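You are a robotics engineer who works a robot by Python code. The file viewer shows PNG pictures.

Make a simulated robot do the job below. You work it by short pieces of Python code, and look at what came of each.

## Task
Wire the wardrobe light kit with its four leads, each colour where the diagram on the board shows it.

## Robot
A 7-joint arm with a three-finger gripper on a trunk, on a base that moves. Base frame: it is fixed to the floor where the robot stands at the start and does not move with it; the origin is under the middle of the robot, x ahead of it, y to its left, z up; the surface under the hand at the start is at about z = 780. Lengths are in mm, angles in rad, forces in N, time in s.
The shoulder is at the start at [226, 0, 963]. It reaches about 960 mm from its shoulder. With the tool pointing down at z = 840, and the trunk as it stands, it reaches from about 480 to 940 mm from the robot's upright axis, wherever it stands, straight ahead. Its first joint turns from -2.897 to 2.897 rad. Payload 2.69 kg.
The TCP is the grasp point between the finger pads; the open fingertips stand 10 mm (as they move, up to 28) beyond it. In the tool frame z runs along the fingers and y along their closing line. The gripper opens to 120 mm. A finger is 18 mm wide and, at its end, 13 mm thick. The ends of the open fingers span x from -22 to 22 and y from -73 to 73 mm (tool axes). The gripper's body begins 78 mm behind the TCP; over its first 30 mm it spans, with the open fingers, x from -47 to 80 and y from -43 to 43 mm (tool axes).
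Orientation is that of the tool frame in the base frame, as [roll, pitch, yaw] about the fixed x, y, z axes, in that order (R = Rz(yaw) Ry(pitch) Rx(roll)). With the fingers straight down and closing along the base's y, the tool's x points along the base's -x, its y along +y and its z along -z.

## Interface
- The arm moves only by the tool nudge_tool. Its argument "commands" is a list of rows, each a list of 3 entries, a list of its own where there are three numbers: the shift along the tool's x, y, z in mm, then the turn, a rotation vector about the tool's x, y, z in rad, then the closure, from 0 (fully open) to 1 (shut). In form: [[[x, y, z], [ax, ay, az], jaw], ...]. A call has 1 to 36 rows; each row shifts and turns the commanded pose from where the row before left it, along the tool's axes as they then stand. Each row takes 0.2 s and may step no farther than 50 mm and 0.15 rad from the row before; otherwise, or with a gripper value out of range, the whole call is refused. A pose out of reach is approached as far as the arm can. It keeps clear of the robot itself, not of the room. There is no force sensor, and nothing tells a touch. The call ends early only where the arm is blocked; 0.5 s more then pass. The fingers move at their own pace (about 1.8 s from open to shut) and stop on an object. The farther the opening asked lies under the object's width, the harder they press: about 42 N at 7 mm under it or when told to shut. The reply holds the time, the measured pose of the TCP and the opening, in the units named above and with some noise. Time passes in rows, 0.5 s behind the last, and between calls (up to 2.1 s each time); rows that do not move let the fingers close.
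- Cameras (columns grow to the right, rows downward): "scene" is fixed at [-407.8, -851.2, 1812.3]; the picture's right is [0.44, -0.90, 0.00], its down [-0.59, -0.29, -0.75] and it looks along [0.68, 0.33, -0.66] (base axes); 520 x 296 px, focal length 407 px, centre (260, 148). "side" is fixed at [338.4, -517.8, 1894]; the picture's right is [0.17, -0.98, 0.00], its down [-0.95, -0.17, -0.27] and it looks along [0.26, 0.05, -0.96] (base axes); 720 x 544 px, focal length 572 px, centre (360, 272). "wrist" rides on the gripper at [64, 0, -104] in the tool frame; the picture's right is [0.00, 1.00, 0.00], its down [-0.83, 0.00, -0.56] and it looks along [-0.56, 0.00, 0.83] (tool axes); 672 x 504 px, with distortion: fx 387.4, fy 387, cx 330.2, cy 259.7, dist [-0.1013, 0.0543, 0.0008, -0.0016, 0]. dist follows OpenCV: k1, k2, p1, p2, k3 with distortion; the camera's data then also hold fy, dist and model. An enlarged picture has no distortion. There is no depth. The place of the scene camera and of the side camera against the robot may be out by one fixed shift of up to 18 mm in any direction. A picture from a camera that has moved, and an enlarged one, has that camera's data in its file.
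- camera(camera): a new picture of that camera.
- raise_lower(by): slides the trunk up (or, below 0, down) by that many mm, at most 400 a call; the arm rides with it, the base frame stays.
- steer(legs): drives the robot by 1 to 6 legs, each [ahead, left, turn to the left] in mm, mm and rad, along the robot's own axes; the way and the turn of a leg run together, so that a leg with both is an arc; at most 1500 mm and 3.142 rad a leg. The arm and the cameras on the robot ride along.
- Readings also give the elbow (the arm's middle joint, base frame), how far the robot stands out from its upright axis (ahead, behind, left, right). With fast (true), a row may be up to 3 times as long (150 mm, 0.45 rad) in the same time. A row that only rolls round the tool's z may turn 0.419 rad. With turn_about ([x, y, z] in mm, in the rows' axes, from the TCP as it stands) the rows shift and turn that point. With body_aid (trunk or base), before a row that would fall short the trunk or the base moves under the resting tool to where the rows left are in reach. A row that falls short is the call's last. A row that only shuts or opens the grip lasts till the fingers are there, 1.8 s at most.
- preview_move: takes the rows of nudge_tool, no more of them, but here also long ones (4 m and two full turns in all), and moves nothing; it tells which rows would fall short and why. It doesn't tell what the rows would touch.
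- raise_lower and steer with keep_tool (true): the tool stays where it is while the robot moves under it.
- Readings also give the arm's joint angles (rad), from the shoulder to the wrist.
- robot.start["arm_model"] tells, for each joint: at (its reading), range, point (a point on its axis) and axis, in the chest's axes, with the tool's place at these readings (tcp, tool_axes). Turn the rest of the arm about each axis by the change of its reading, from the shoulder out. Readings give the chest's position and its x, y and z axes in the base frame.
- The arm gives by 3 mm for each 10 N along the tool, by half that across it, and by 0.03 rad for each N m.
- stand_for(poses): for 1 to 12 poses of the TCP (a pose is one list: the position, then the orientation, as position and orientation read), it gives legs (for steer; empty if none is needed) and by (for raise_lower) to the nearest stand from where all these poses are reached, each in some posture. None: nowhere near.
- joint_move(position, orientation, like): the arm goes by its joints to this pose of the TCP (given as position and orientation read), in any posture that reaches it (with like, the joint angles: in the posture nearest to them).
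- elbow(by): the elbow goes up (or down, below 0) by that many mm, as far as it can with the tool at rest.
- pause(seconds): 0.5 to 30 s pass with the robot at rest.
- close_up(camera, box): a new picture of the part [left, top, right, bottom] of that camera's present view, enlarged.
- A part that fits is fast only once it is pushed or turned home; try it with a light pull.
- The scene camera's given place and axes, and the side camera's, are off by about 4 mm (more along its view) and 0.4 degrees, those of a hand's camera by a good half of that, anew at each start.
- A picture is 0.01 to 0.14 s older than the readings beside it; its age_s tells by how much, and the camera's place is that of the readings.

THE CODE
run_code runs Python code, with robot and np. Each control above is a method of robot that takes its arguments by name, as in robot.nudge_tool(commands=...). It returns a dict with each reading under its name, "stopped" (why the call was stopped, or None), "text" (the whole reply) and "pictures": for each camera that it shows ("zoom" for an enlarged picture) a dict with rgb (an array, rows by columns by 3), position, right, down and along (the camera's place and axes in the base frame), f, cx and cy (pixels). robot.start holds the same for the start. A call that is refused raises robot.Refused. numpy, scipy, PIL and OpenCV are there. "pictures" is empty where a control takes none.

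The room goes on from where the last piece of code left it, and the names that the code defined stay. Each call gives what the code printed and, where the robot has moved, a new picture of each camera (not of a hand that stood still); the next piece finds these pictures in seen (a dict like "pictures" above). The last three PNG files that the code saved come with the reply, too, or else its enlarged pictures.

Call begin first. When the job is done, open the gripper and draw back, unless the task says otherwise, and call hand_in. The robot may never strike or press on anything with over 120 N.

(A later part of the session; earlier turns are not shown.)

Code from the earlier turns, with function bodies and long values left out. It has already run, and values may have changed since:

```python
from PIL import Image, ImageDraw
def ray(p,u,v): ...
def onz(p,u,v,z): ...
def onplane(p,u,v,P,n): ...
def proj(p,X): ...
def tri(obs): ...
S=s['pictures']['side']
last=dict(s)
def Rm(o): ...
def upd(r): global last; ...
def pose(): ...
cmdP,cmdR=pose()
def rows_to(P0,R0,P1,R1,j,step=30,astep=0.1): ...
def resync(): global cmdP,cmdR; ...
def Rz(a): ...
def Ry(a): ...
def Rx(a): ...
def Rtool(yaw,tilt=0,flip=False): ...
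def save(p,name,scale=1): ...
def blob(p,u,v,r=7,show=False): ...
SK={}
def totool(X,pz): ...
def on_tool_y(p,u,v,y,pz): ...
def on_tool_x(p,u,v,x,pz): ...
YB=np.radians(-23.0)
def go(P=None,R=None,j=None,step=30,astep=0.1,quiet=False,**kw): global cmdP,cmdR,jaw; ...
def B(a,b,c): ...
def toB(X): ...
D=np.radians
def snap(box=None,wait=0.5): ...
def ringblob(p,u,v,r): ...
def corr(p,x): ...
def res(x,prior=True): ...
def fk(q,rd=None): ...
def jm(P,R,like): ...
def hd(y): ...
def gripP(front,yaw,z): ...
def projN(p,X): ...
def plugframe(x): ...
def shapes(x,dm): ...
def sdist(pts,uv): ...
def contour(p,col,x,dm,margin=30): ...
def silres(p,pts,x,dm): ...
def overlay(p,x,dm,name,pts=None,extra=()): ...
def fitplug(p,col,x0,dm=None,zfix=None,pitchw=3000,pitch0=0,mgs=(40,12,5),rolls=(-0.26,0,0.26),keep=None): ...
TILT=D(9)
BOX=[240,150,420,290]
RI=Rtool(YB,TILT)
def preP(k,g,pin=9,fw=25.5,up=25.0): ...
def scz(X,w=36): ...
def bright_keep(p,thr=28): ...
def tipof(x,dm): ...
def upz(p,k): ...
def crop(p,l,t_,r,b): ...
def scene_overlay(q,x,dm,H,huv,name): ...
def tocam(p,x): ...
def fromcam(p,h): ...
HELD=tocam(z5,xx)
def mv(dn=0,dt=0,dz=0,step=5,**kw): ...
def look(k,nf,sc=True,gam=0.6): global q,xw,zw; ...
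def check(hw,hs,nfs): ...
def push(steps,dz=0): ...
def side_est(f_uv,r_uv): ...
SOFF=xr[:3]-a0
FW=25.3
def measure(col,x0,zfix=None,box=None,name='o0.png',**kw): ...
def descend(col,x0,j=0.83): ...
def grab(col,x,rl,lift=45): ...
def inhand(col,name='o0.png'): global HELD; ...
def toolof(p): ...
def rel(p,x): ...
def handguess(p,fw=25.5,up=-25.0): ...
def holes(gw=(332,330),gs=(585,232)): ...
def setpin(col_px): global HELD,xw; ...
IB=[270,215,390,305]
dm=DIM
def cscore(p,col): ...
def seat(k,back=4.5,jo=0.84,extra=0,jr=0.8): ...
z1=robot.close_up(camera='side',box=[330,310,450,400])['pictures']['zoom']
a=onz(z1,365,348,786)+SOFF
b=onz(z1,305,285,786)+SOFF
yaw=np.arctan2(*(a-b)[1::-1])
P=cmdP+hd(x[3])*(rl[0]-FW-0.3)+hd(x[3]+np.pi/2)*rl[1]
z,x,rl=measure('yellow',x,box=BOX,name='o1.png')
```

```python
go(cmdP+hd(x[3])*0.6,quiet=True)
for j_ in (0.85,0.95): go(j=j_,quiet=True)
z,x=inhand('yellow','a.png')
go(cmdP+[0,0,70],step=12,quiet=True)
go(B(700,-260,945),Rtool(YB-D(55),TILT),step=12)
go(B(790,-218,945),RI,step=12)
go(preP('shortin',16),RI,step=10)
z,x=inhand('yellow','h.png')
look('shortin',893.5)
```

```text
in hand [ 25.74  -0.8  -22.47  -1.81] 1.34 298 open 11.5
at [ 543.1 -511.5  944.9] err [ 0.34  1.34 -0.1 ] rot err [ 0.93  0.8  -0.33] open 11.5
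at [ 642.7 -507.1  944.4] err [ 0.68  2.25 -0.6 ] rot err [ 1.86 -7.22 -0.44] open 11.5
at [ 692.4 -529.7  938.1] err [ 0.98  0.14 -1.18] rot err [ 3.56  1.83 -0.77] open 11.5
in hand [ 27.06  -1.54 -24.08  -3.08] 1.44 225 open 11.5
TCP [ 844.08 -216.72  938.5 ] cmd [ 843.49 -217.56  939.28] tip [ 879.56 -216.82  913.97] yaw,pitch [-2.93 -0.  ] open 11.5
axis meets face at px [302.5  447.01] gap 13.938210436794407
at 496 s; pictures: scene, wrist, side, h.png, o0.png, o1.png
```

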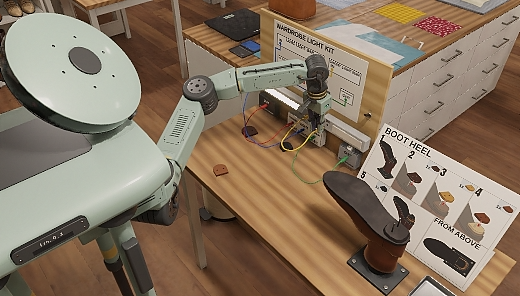

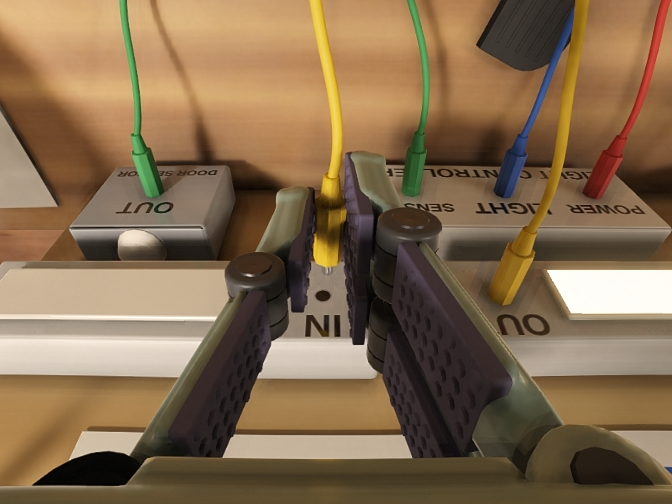

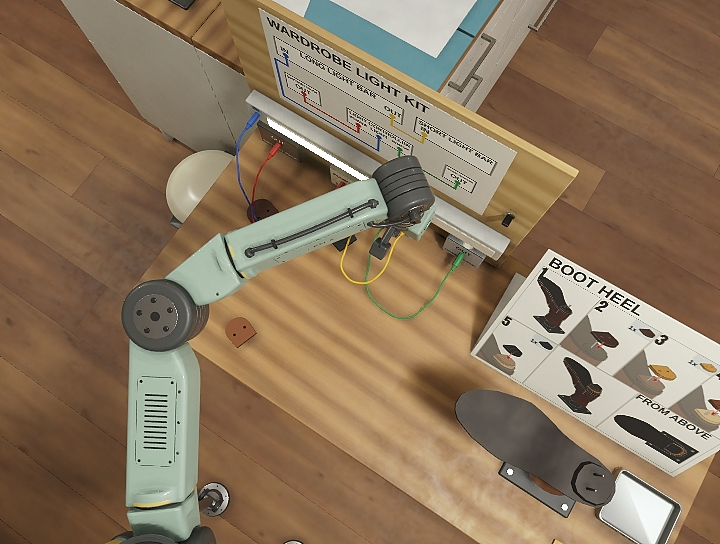

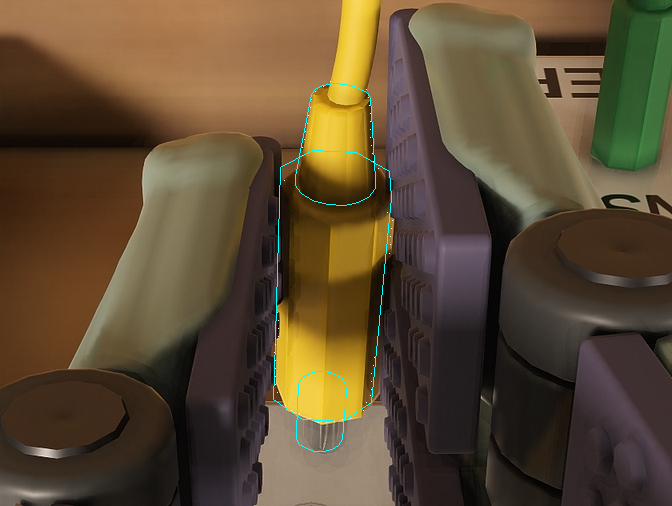

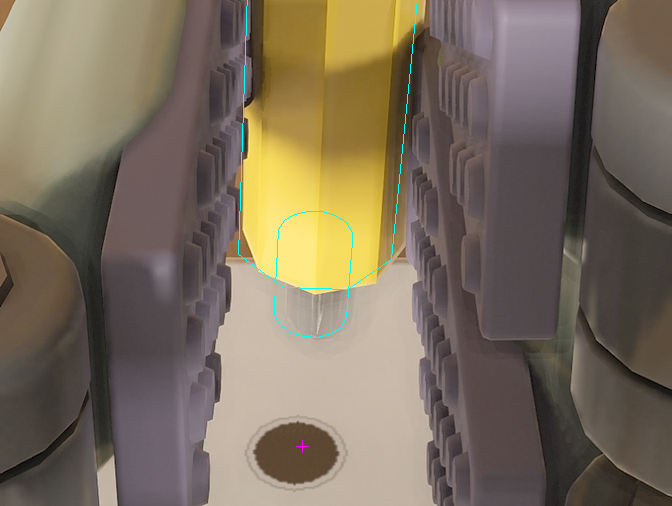

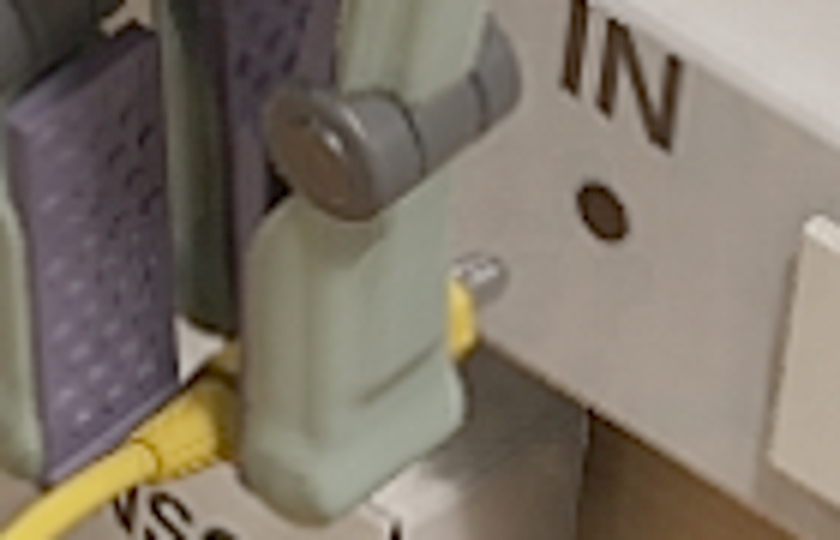

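```python
print(last['position'],last['opening'],toB(cmdP))
go(cmdP+B(0,-1.5,0),Rz(D(2.4))@cmdR,step=5,quiet=True)
look('shortin',893.5)
hw,hs=holes((310,452),(603,211));check(hw,hs,(893,))
```

```text
[692.3, -529.3, 938.5] 11.5 [ 843.49 -217.56  939.28]
TCP [ 843.34 -217.03  938.7 ] cmd [ 843.49 -219.06  939.28] tip [ 879.93 -218.3   914.2 ] yaw,pitch [-0.44  0.06] open 11.5
axis meets face at px [302.9 444. ] gap 13.571039959799577
[289.44 457.89] [   0   19   57   63 2859]
[602.29 212.57] [  12   10   51   58 2091]
893 hole [ 893.   -219.45  916.2 ] hole-tip [13.07 -1.15  2.  ]
at 497 s; pictures: scene, wrist, side, o0.png, o1.png, s0.png
```

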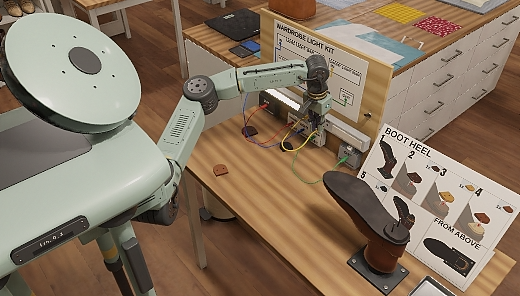

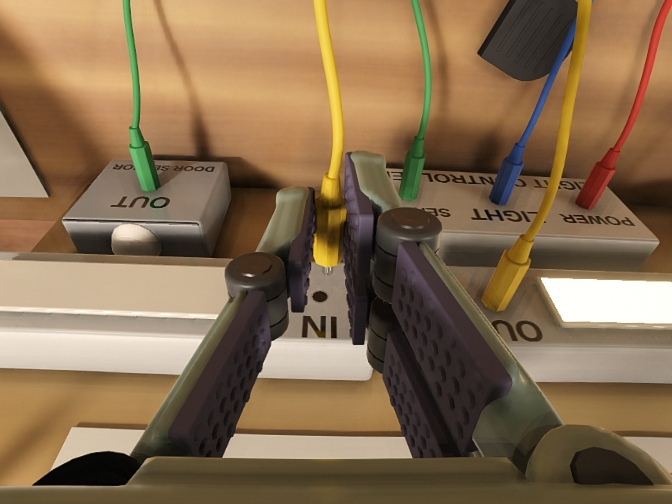

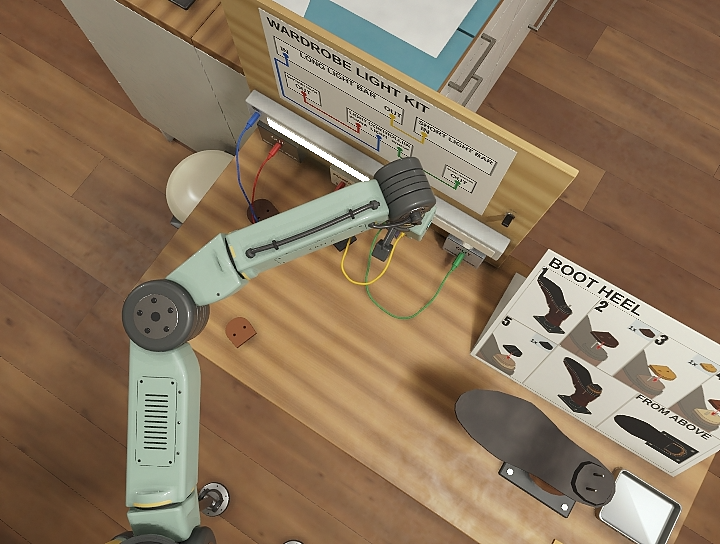

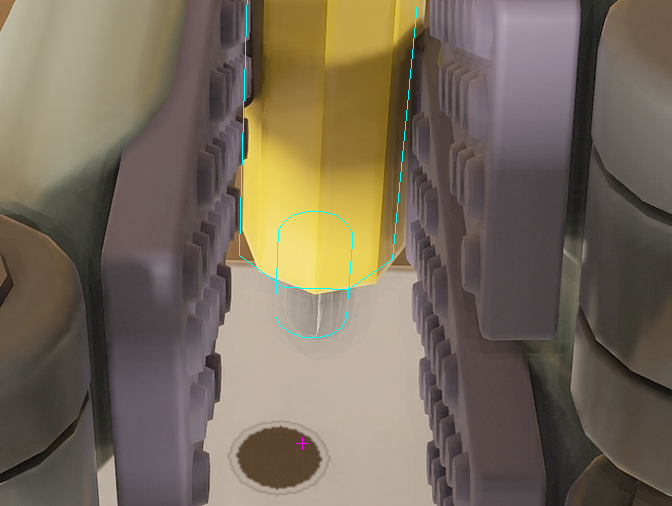

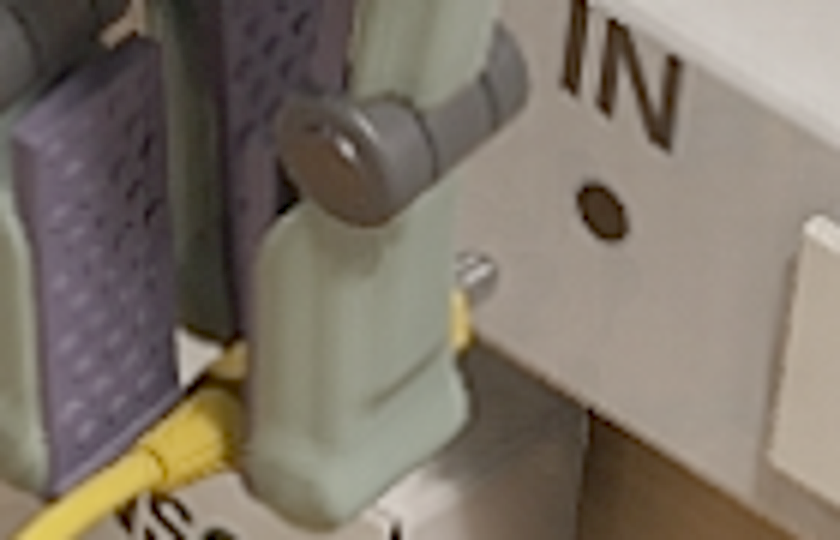

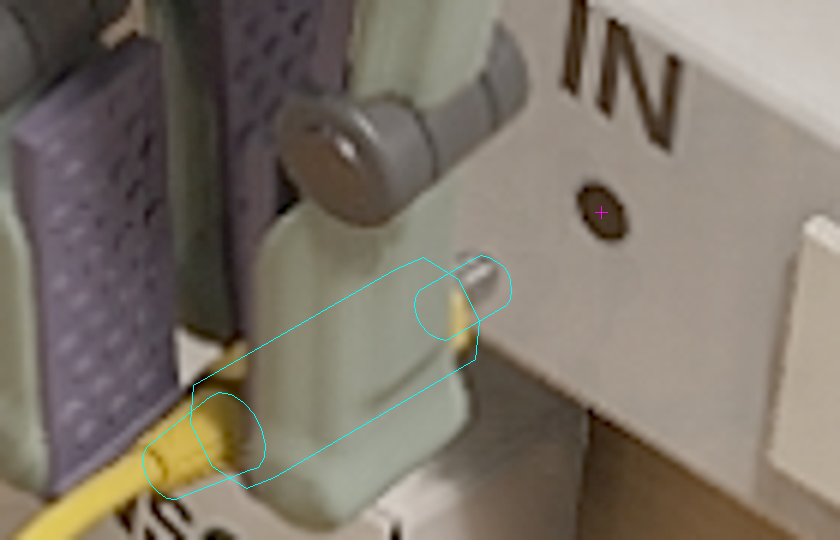

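```python
xw=fromcam(zw,HELD);xw[3]+=D(0.8)
u=projN(zw,tipof(xw,dm))[0][0];d=(tipof(xw,dm)-zw['position'])@zw['along']
xw[:3]+=zw['right']*(319-u)*d/zw['f'];HELD=tocam(zw,xw);print(rel(zw,xw))
hw,hs=holes((279,457),(603,211));check(hw,hs,(893,894.5))
```

```text
[ 27.1   -1.03 -24.07  -2.28]
[279.08 457.72] [   2   14   86   63 4007]
[602.29 212.57] [  12   10   51   58 2091]
893 hole [ 893.   -220.28  916.22] hole-tip [13.09 -2.62  2.02]
894.5 hole [ 894.5  -220.26  914.88] hole-tip [14.59 -2.6   0.68]
at 497 s; pictures: s0.png, s1.png
```

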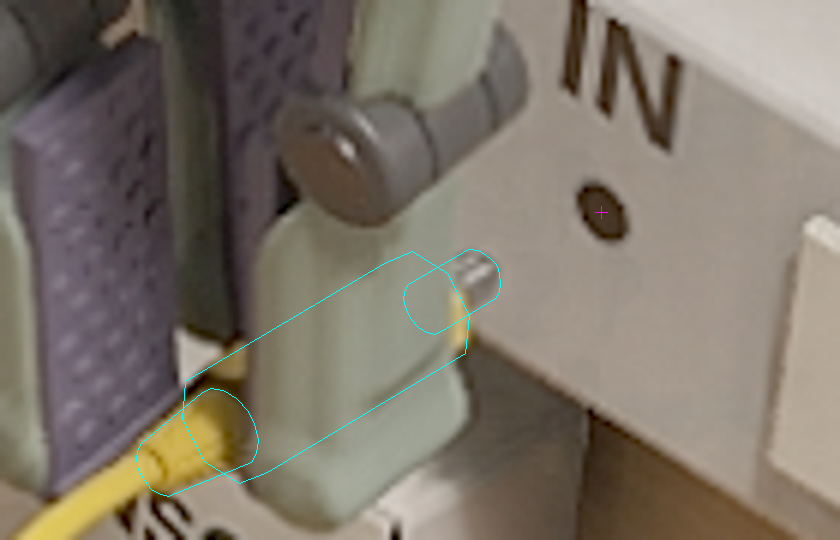

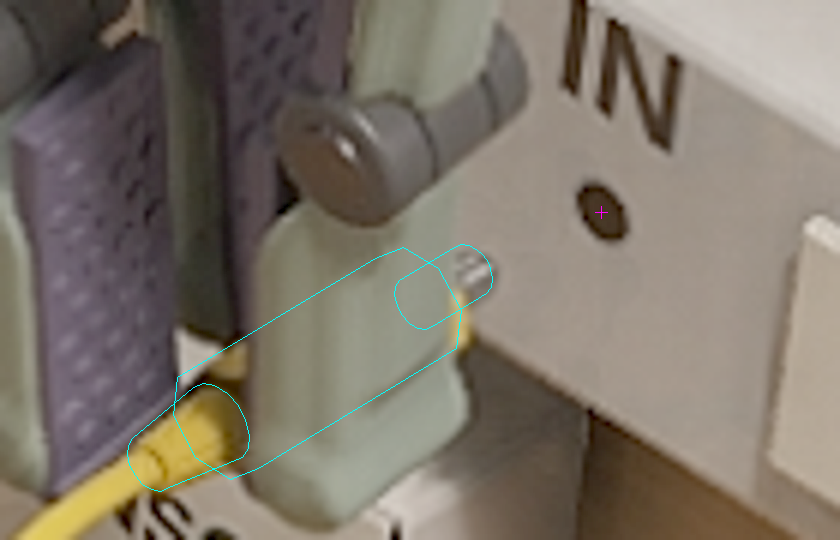

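```python
mv(9,-2.6,1.7)
look('shortin',893)
hw,hs=holes((316,360),(603,211));check(hw,hs,(893,))
```

```text
TCP [ 853.58 -220.94  941.4 ] cmd [ 852.49 -221.66  940.98] tip [ 888.98 -219.92  914.95] yaw,pitch [0.46 0.04] open 11.5
axis meets face at px [317.14 360.76] gap 4.016963816910447
[324.72 363.96] [  12   20   78   59 3615]
[602.86 212.6 ] [  12   11   51   57 2028]
893 hole [ 893.   -219.31  915.25] hole-tip [4.02 0.61 0.3 ]
at 498 s; pictures: scene, wrist, side, o0.png, o1.png, s0.png
```

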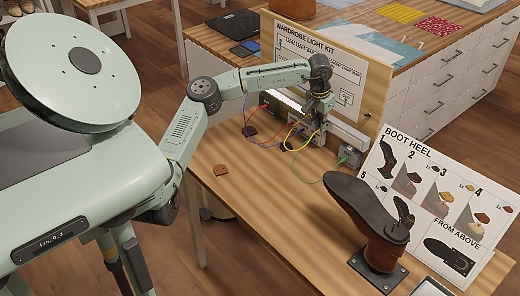

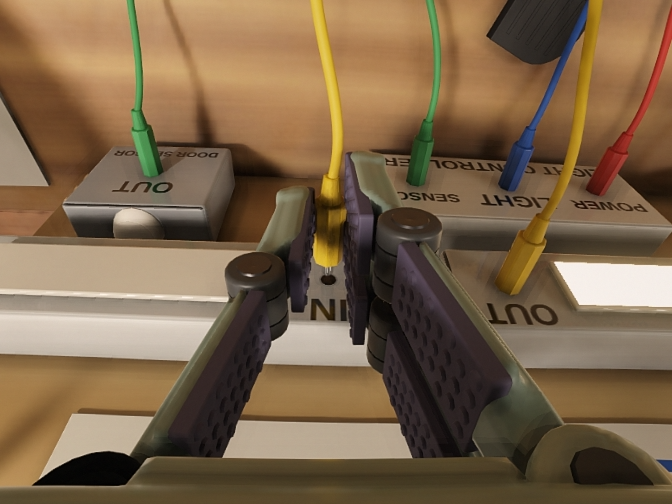

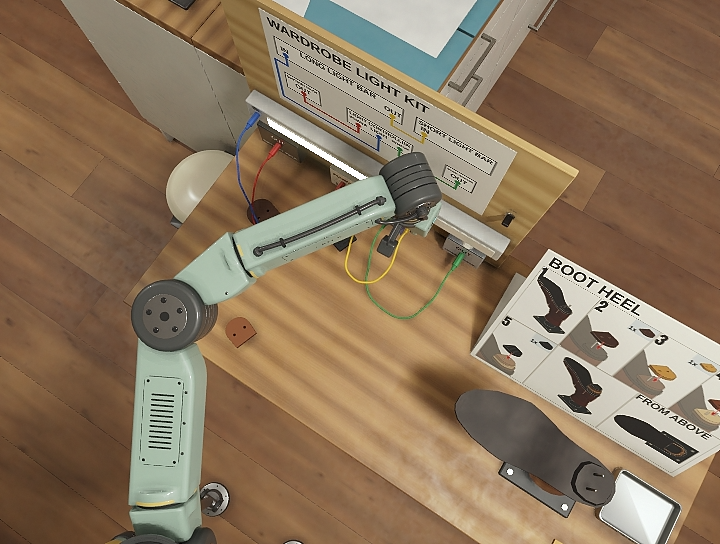

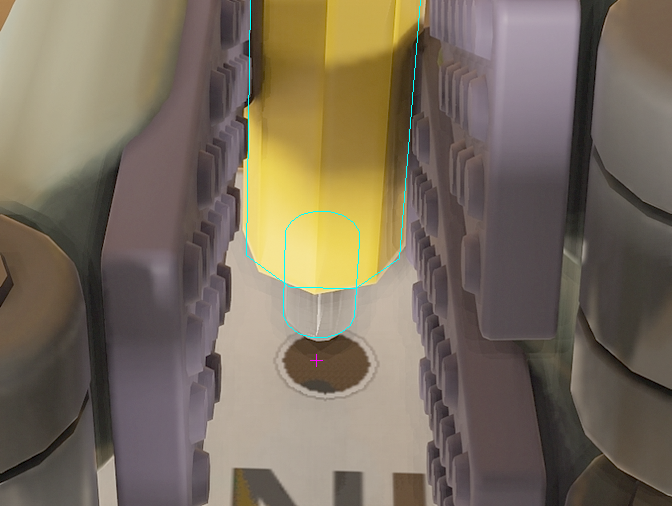

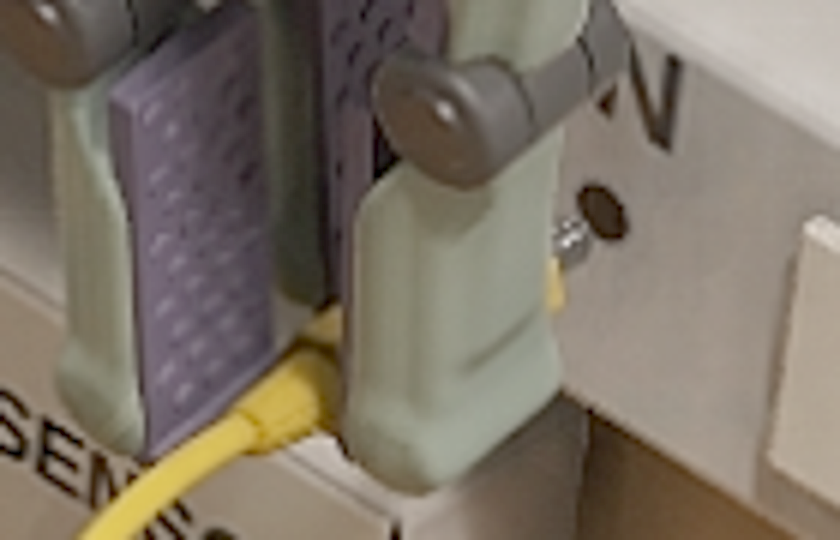

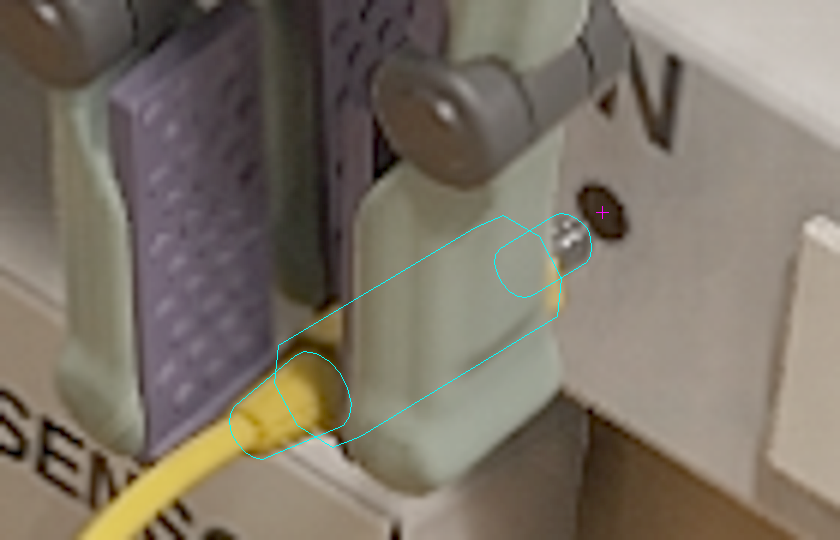

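```python
mv(2.5,0.6,0.3);mv(3.5,0,0)
look('shortin',893,sc=False)
```

```text
TCP [ 858.35 -219.89  940.7 ] cmd [ 858.49 -221.06  941.28] tip [ 893.63 -219.63  915.24] yaw,pitch [ 0.42 -0.11] open 11.5
axis meets face at px [319.27 318.04] gap -0.6300301900338354
at 500 s; pictures: scene, wrist, side, o0.png
```

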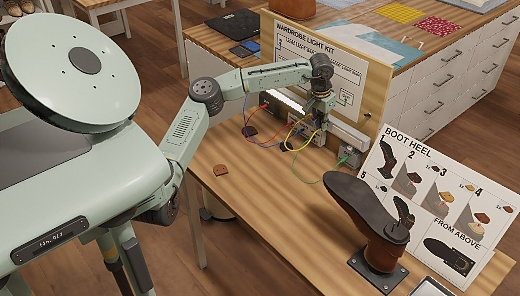

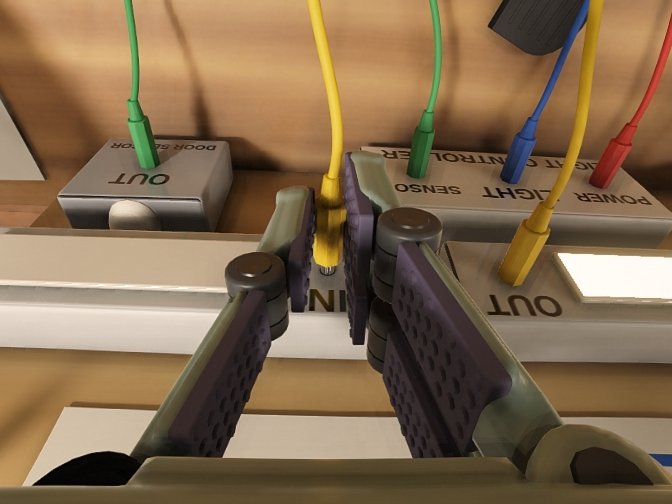

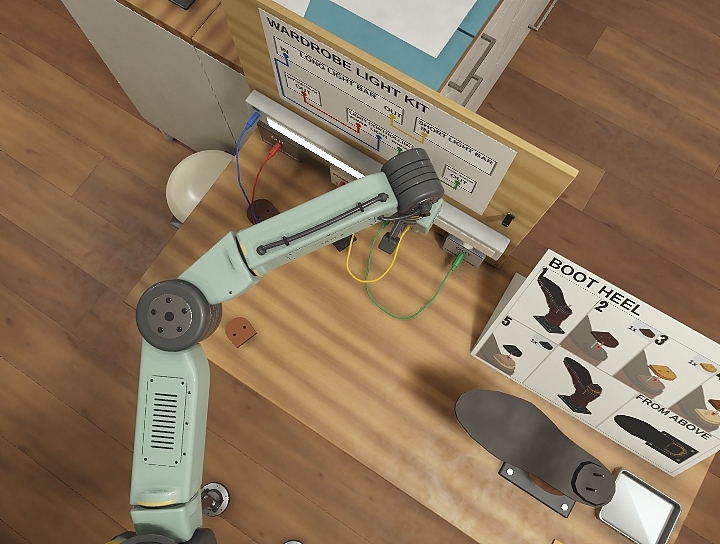

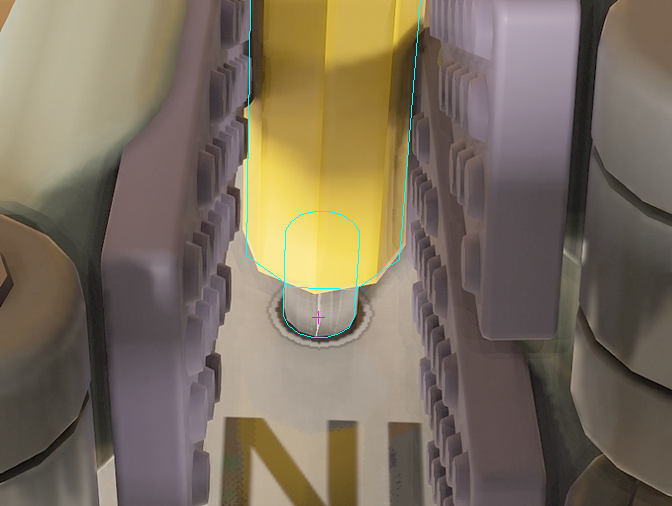

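```python
push([2,2,2,2,2,1],-0.05);za=snap(IB);save(za,'a.png')
```

```text
cmd [ 860.49 -221.06  941.23] at [ 858.52 -220.04  941.4 ] lag [ 1.96 -1.02 -0.17] rot [0.45 3.1  1.04] 11.5
cmd [ 862.49 -221.06  941.18] at [ 860.54 -219.4   942.3 ] lag [ 1.95 -1.66 -1.12] rot [2.3  6.18 2.34] 11.5
cmd [ 864.49 -221.06  941.13] at [ 862.02 -219.32  941.2 ] lag [ 2.47 -1.74 -0.07] rot [1.23 8.14 1.19] 11.5
cmd [ 866.49 -221.06  941.08] at [ 863.27 -219.44  941.1 ] lag [ 3.22 -1.62 -0.02] rot [ 1.99 13.18  3.33] 11.5
cmd [ 868.49 -221.06  941.03] at [ 866.6  -219.87  941.5 ] lag [ 1.88 -1.19 -0.47] rot [1.36 5.14 1.19] 11.5
cmd [ 869.49 -221.06  940.98] at [ 866.82 -219.88  941.6 ] lag [ 2.66 -1.18 -0.62] rot [ 0.97 14.13  2.18] 11.5
at 506 s; pictures: scene, wrist, side, a.png
```

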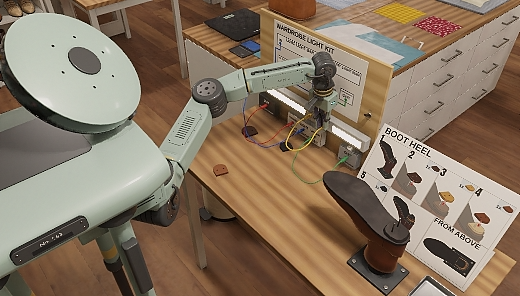

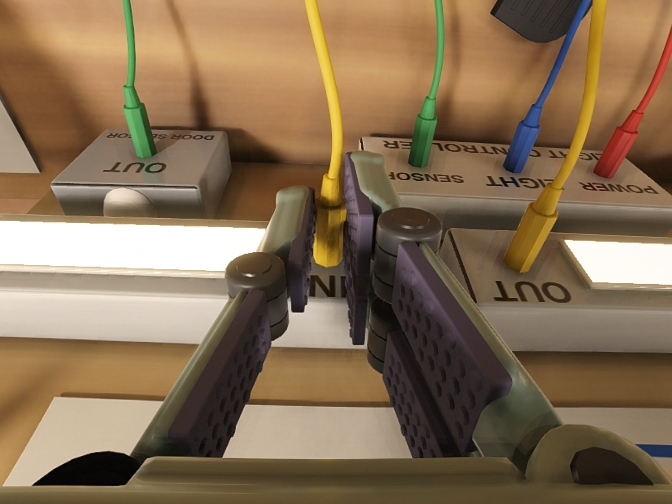

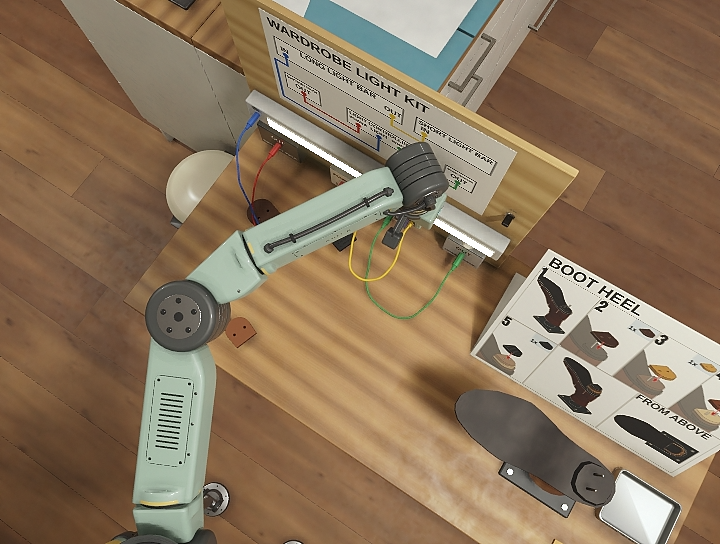

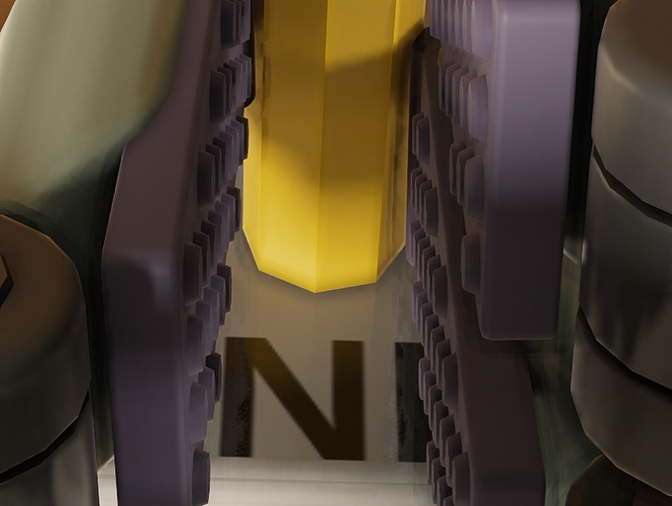

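```python
push([1.5],0);a_=snap(IB)
push([-4,-3],0);b_=snap(IB)
push([3.5,3.5],0);c_=snap(IB)
mv(-4,0,0);go(j=0.83,quiet=True);mv(-25,0,25,step=10)
p=snap();uv=proj(p,SK['shortin']);d_=snap([uv[0]-60,uv[1]-60,uv[0]+60,uv[1]+30])
Image.fromarray(np.hstack([np.array(v['rgb'],np.uint8)[:500,200:470] for v in (a_,b_,c_,d_)])).save('seat.png')
go(B(770,-200,1010),RI,step=15)
```

```text
cmd [ 870.99 -221.06  940.98] at [ 866.92 -219.85  941.7 ] lag [ 4.07 -1.22 -0.72] rot [ 0.97 14.13  2.18] 11.5
cmd [ 866.99 -221.06  940.98] at [ 866.69 -219.83  941.4 ] lag [ 0.29 -1.23 -0.42] rot [0.45 3.1  1.04] 11.5
cmd [ 863.99 -221.06  940.98] at [ 866.34 -219.76  941.2 ] lag [-2.35 -1.3  -0.22] rot [-0.33 -5.94  0.85] 11.5
cmd [ 867.49 -221.06  940.98] at [ 866.56 -219.78  941.4 ] lag [ 0.92 -1.28 -0.42] rot [-0.63  1.05  1.85] 11.5
cmd [ 870.99 -221.06  940.98] at [ 866.92 -219.85  941.8 ] lag [ 4.07 -1.22 -0.82] rot [ 2.01 13.18  1.33] 11.5
at [ 630.4 -484.3 1008.3] err [-0.24  0.66 -1.7 ] rot err [ 1.48 -0.54  4.08] open 20.6
at 517 s; pictures: scene, wrist, side, seat.png
```

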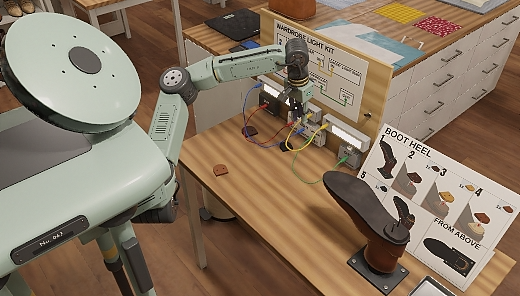

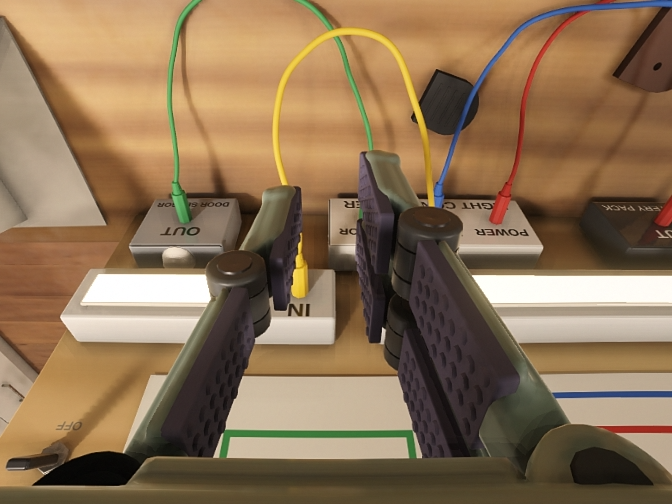

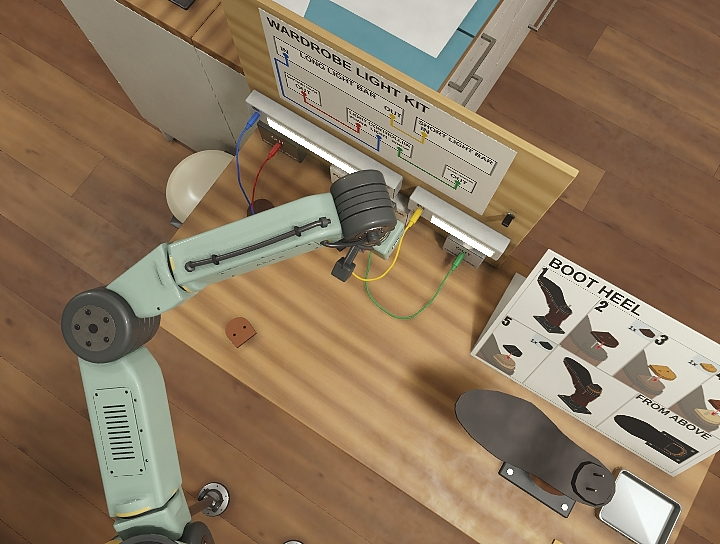

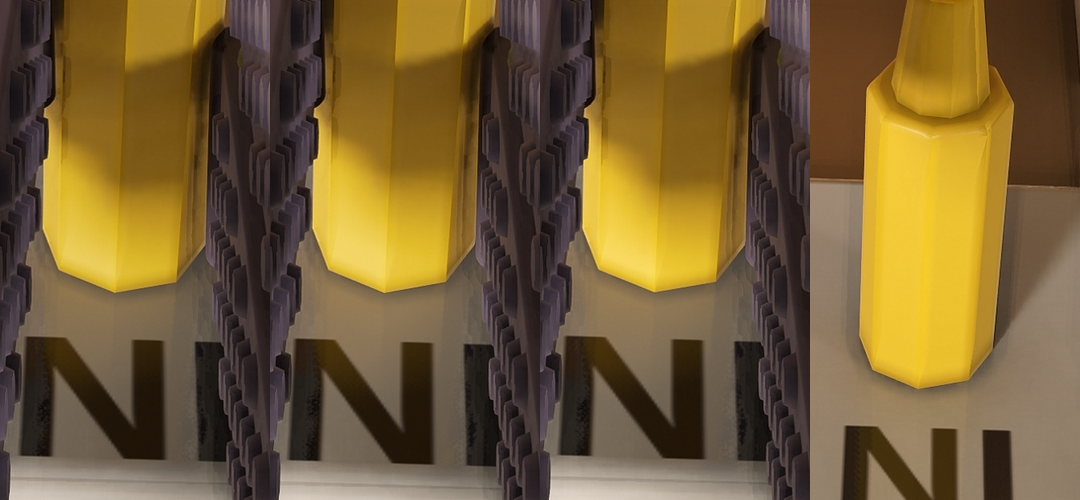

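```python
go(B(590,-120,1040),Rtool(YB,D(20)),j=0.0)
upd(robot.pause(seconds=5))
za=robot.close_up(camera='side',box=[220,80,530,330])['pictures']['zoom']
zb=robot.close_up(camera='scene',box=[230,50,400,190])['pictures']['zoom']
now=robot.camera(camera='side')['pictures']['side']
save(za,'fa.png',1.5);save(zb,'fb.png',2)
Image.fromarray(np.hstack([np.array(S['rgb'],np.uint8)[150:,180:],np.array(now['rgb'],np.uint8)[150:,180:]])).save('fc.png')
print(last['text'])
```

```text
at [ 496.8 -339.4 1039.2] err [ 0.59  1.59 -0.8 ] rot err [ 2.03 -6.23 -0.59] open 120.0
t: 523.9
position: [497.1, -339.5, 1039.1]
orientation: [3.138, 0.35, 2.74]
opening: 120.0
joint angles: [-1.484, 1.845, 0.941, 2.149, -1.908, -1.67, -0.806]
elbow: [291.5, 1.2, 1122.1]
trunk travel left (down, up): [-584.0, 29.0]
robot x, y, heading: [-100.0, -198.5, -0.407]
stands out: [628.0, 306.0, 410.0, 306.0]
chest position: [14.6, -246.3, 1005.8]
chest axes: [[0.9185, -0.3953, 0.0], [0.3953, 0.9185, 0.0], [0.0, 0.0, 1.0]]
at 524 s; pictures: scene, wrist, side, fa.png, fb.png, fc.png
```

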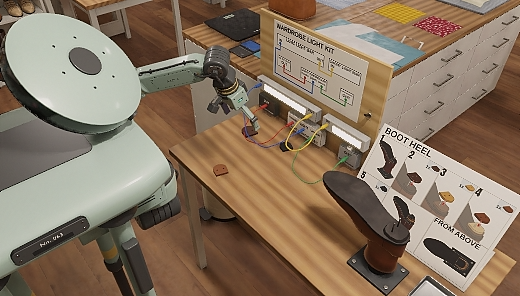

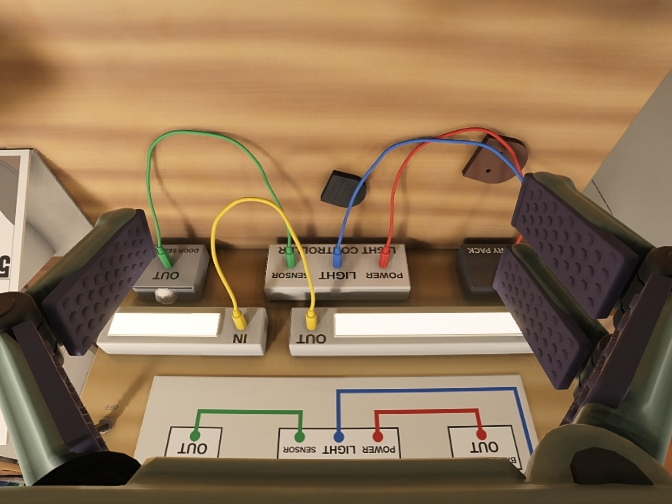

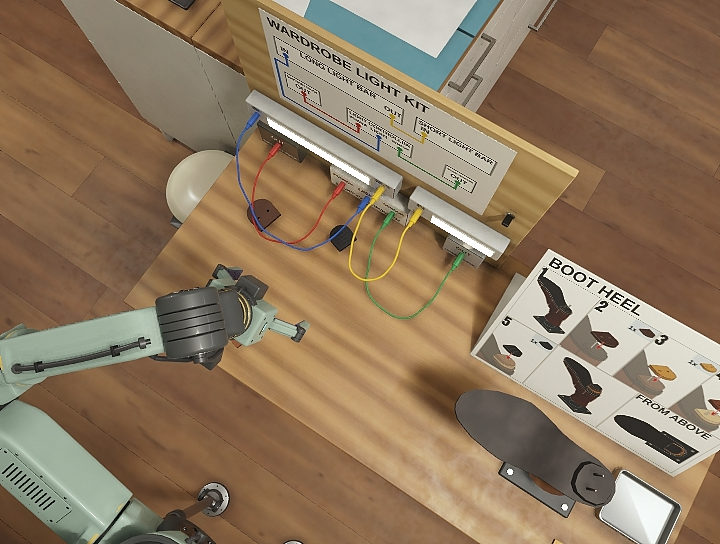

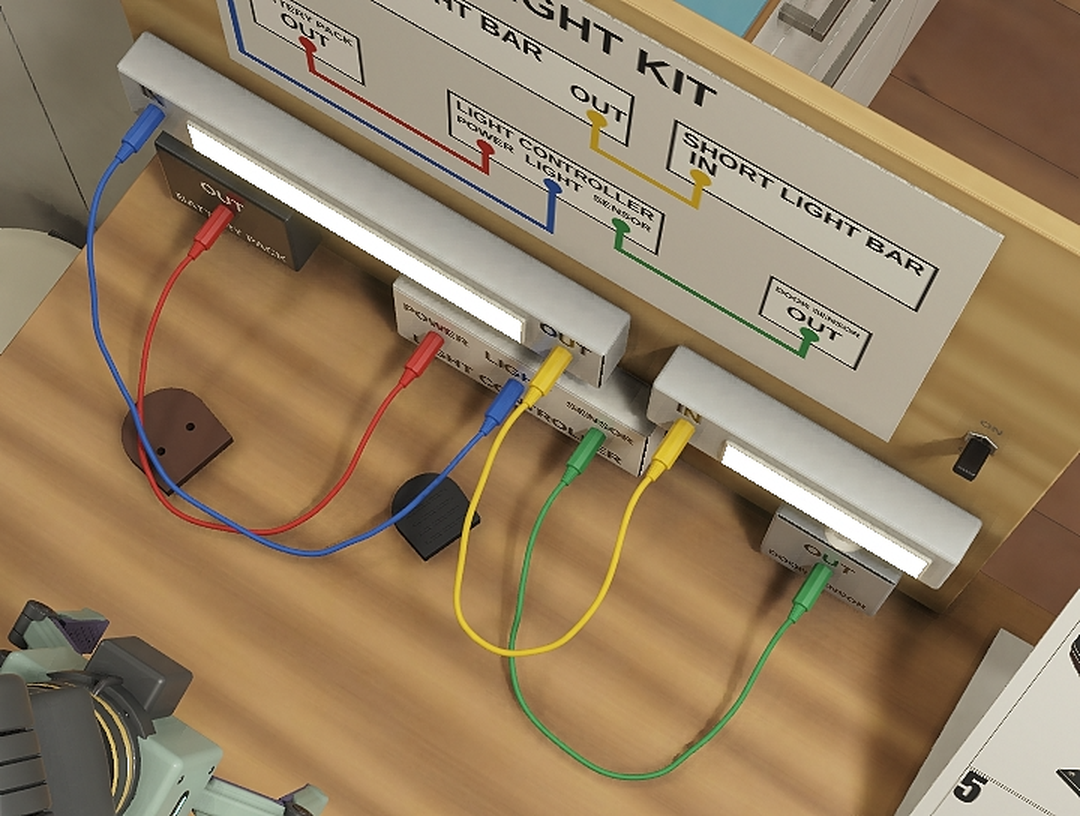

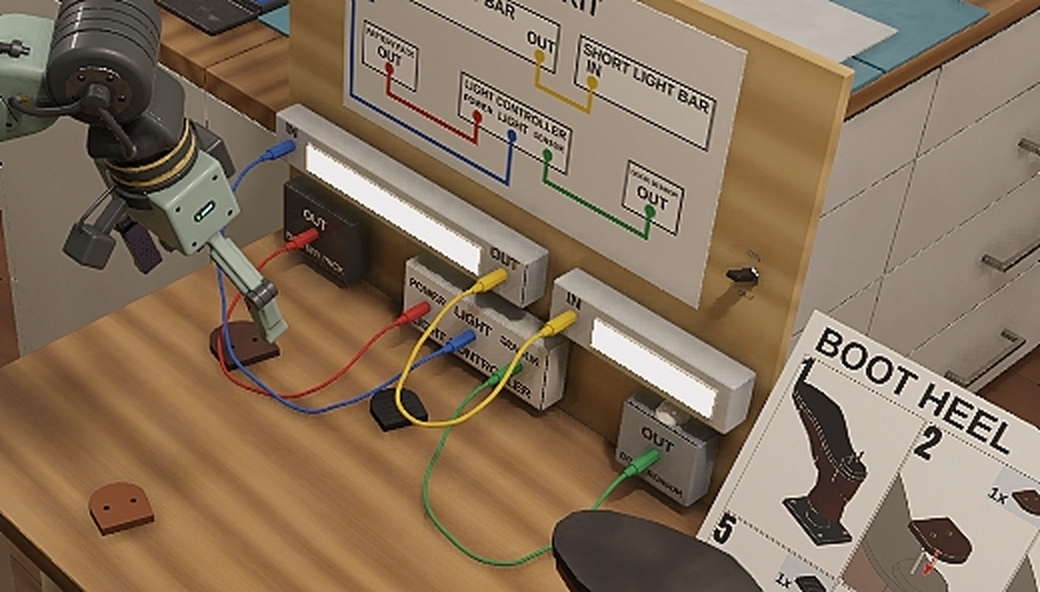

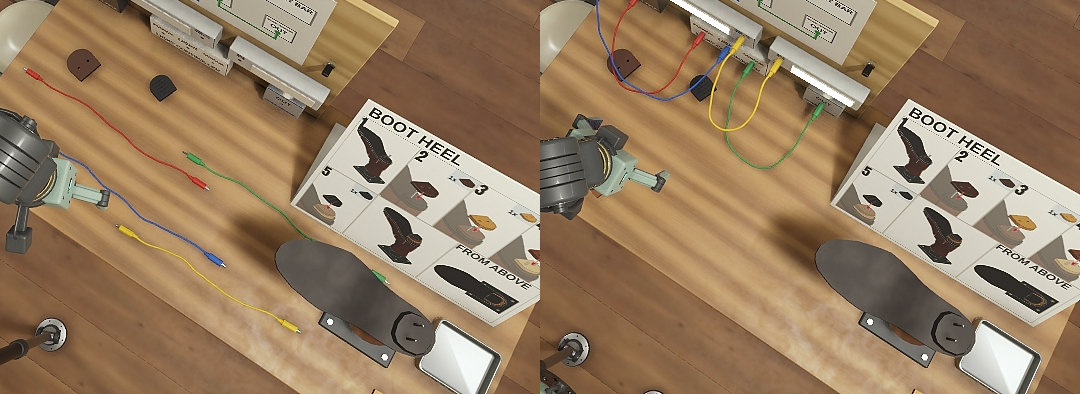

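Request:
hand_in()

```text
Handed in.
```

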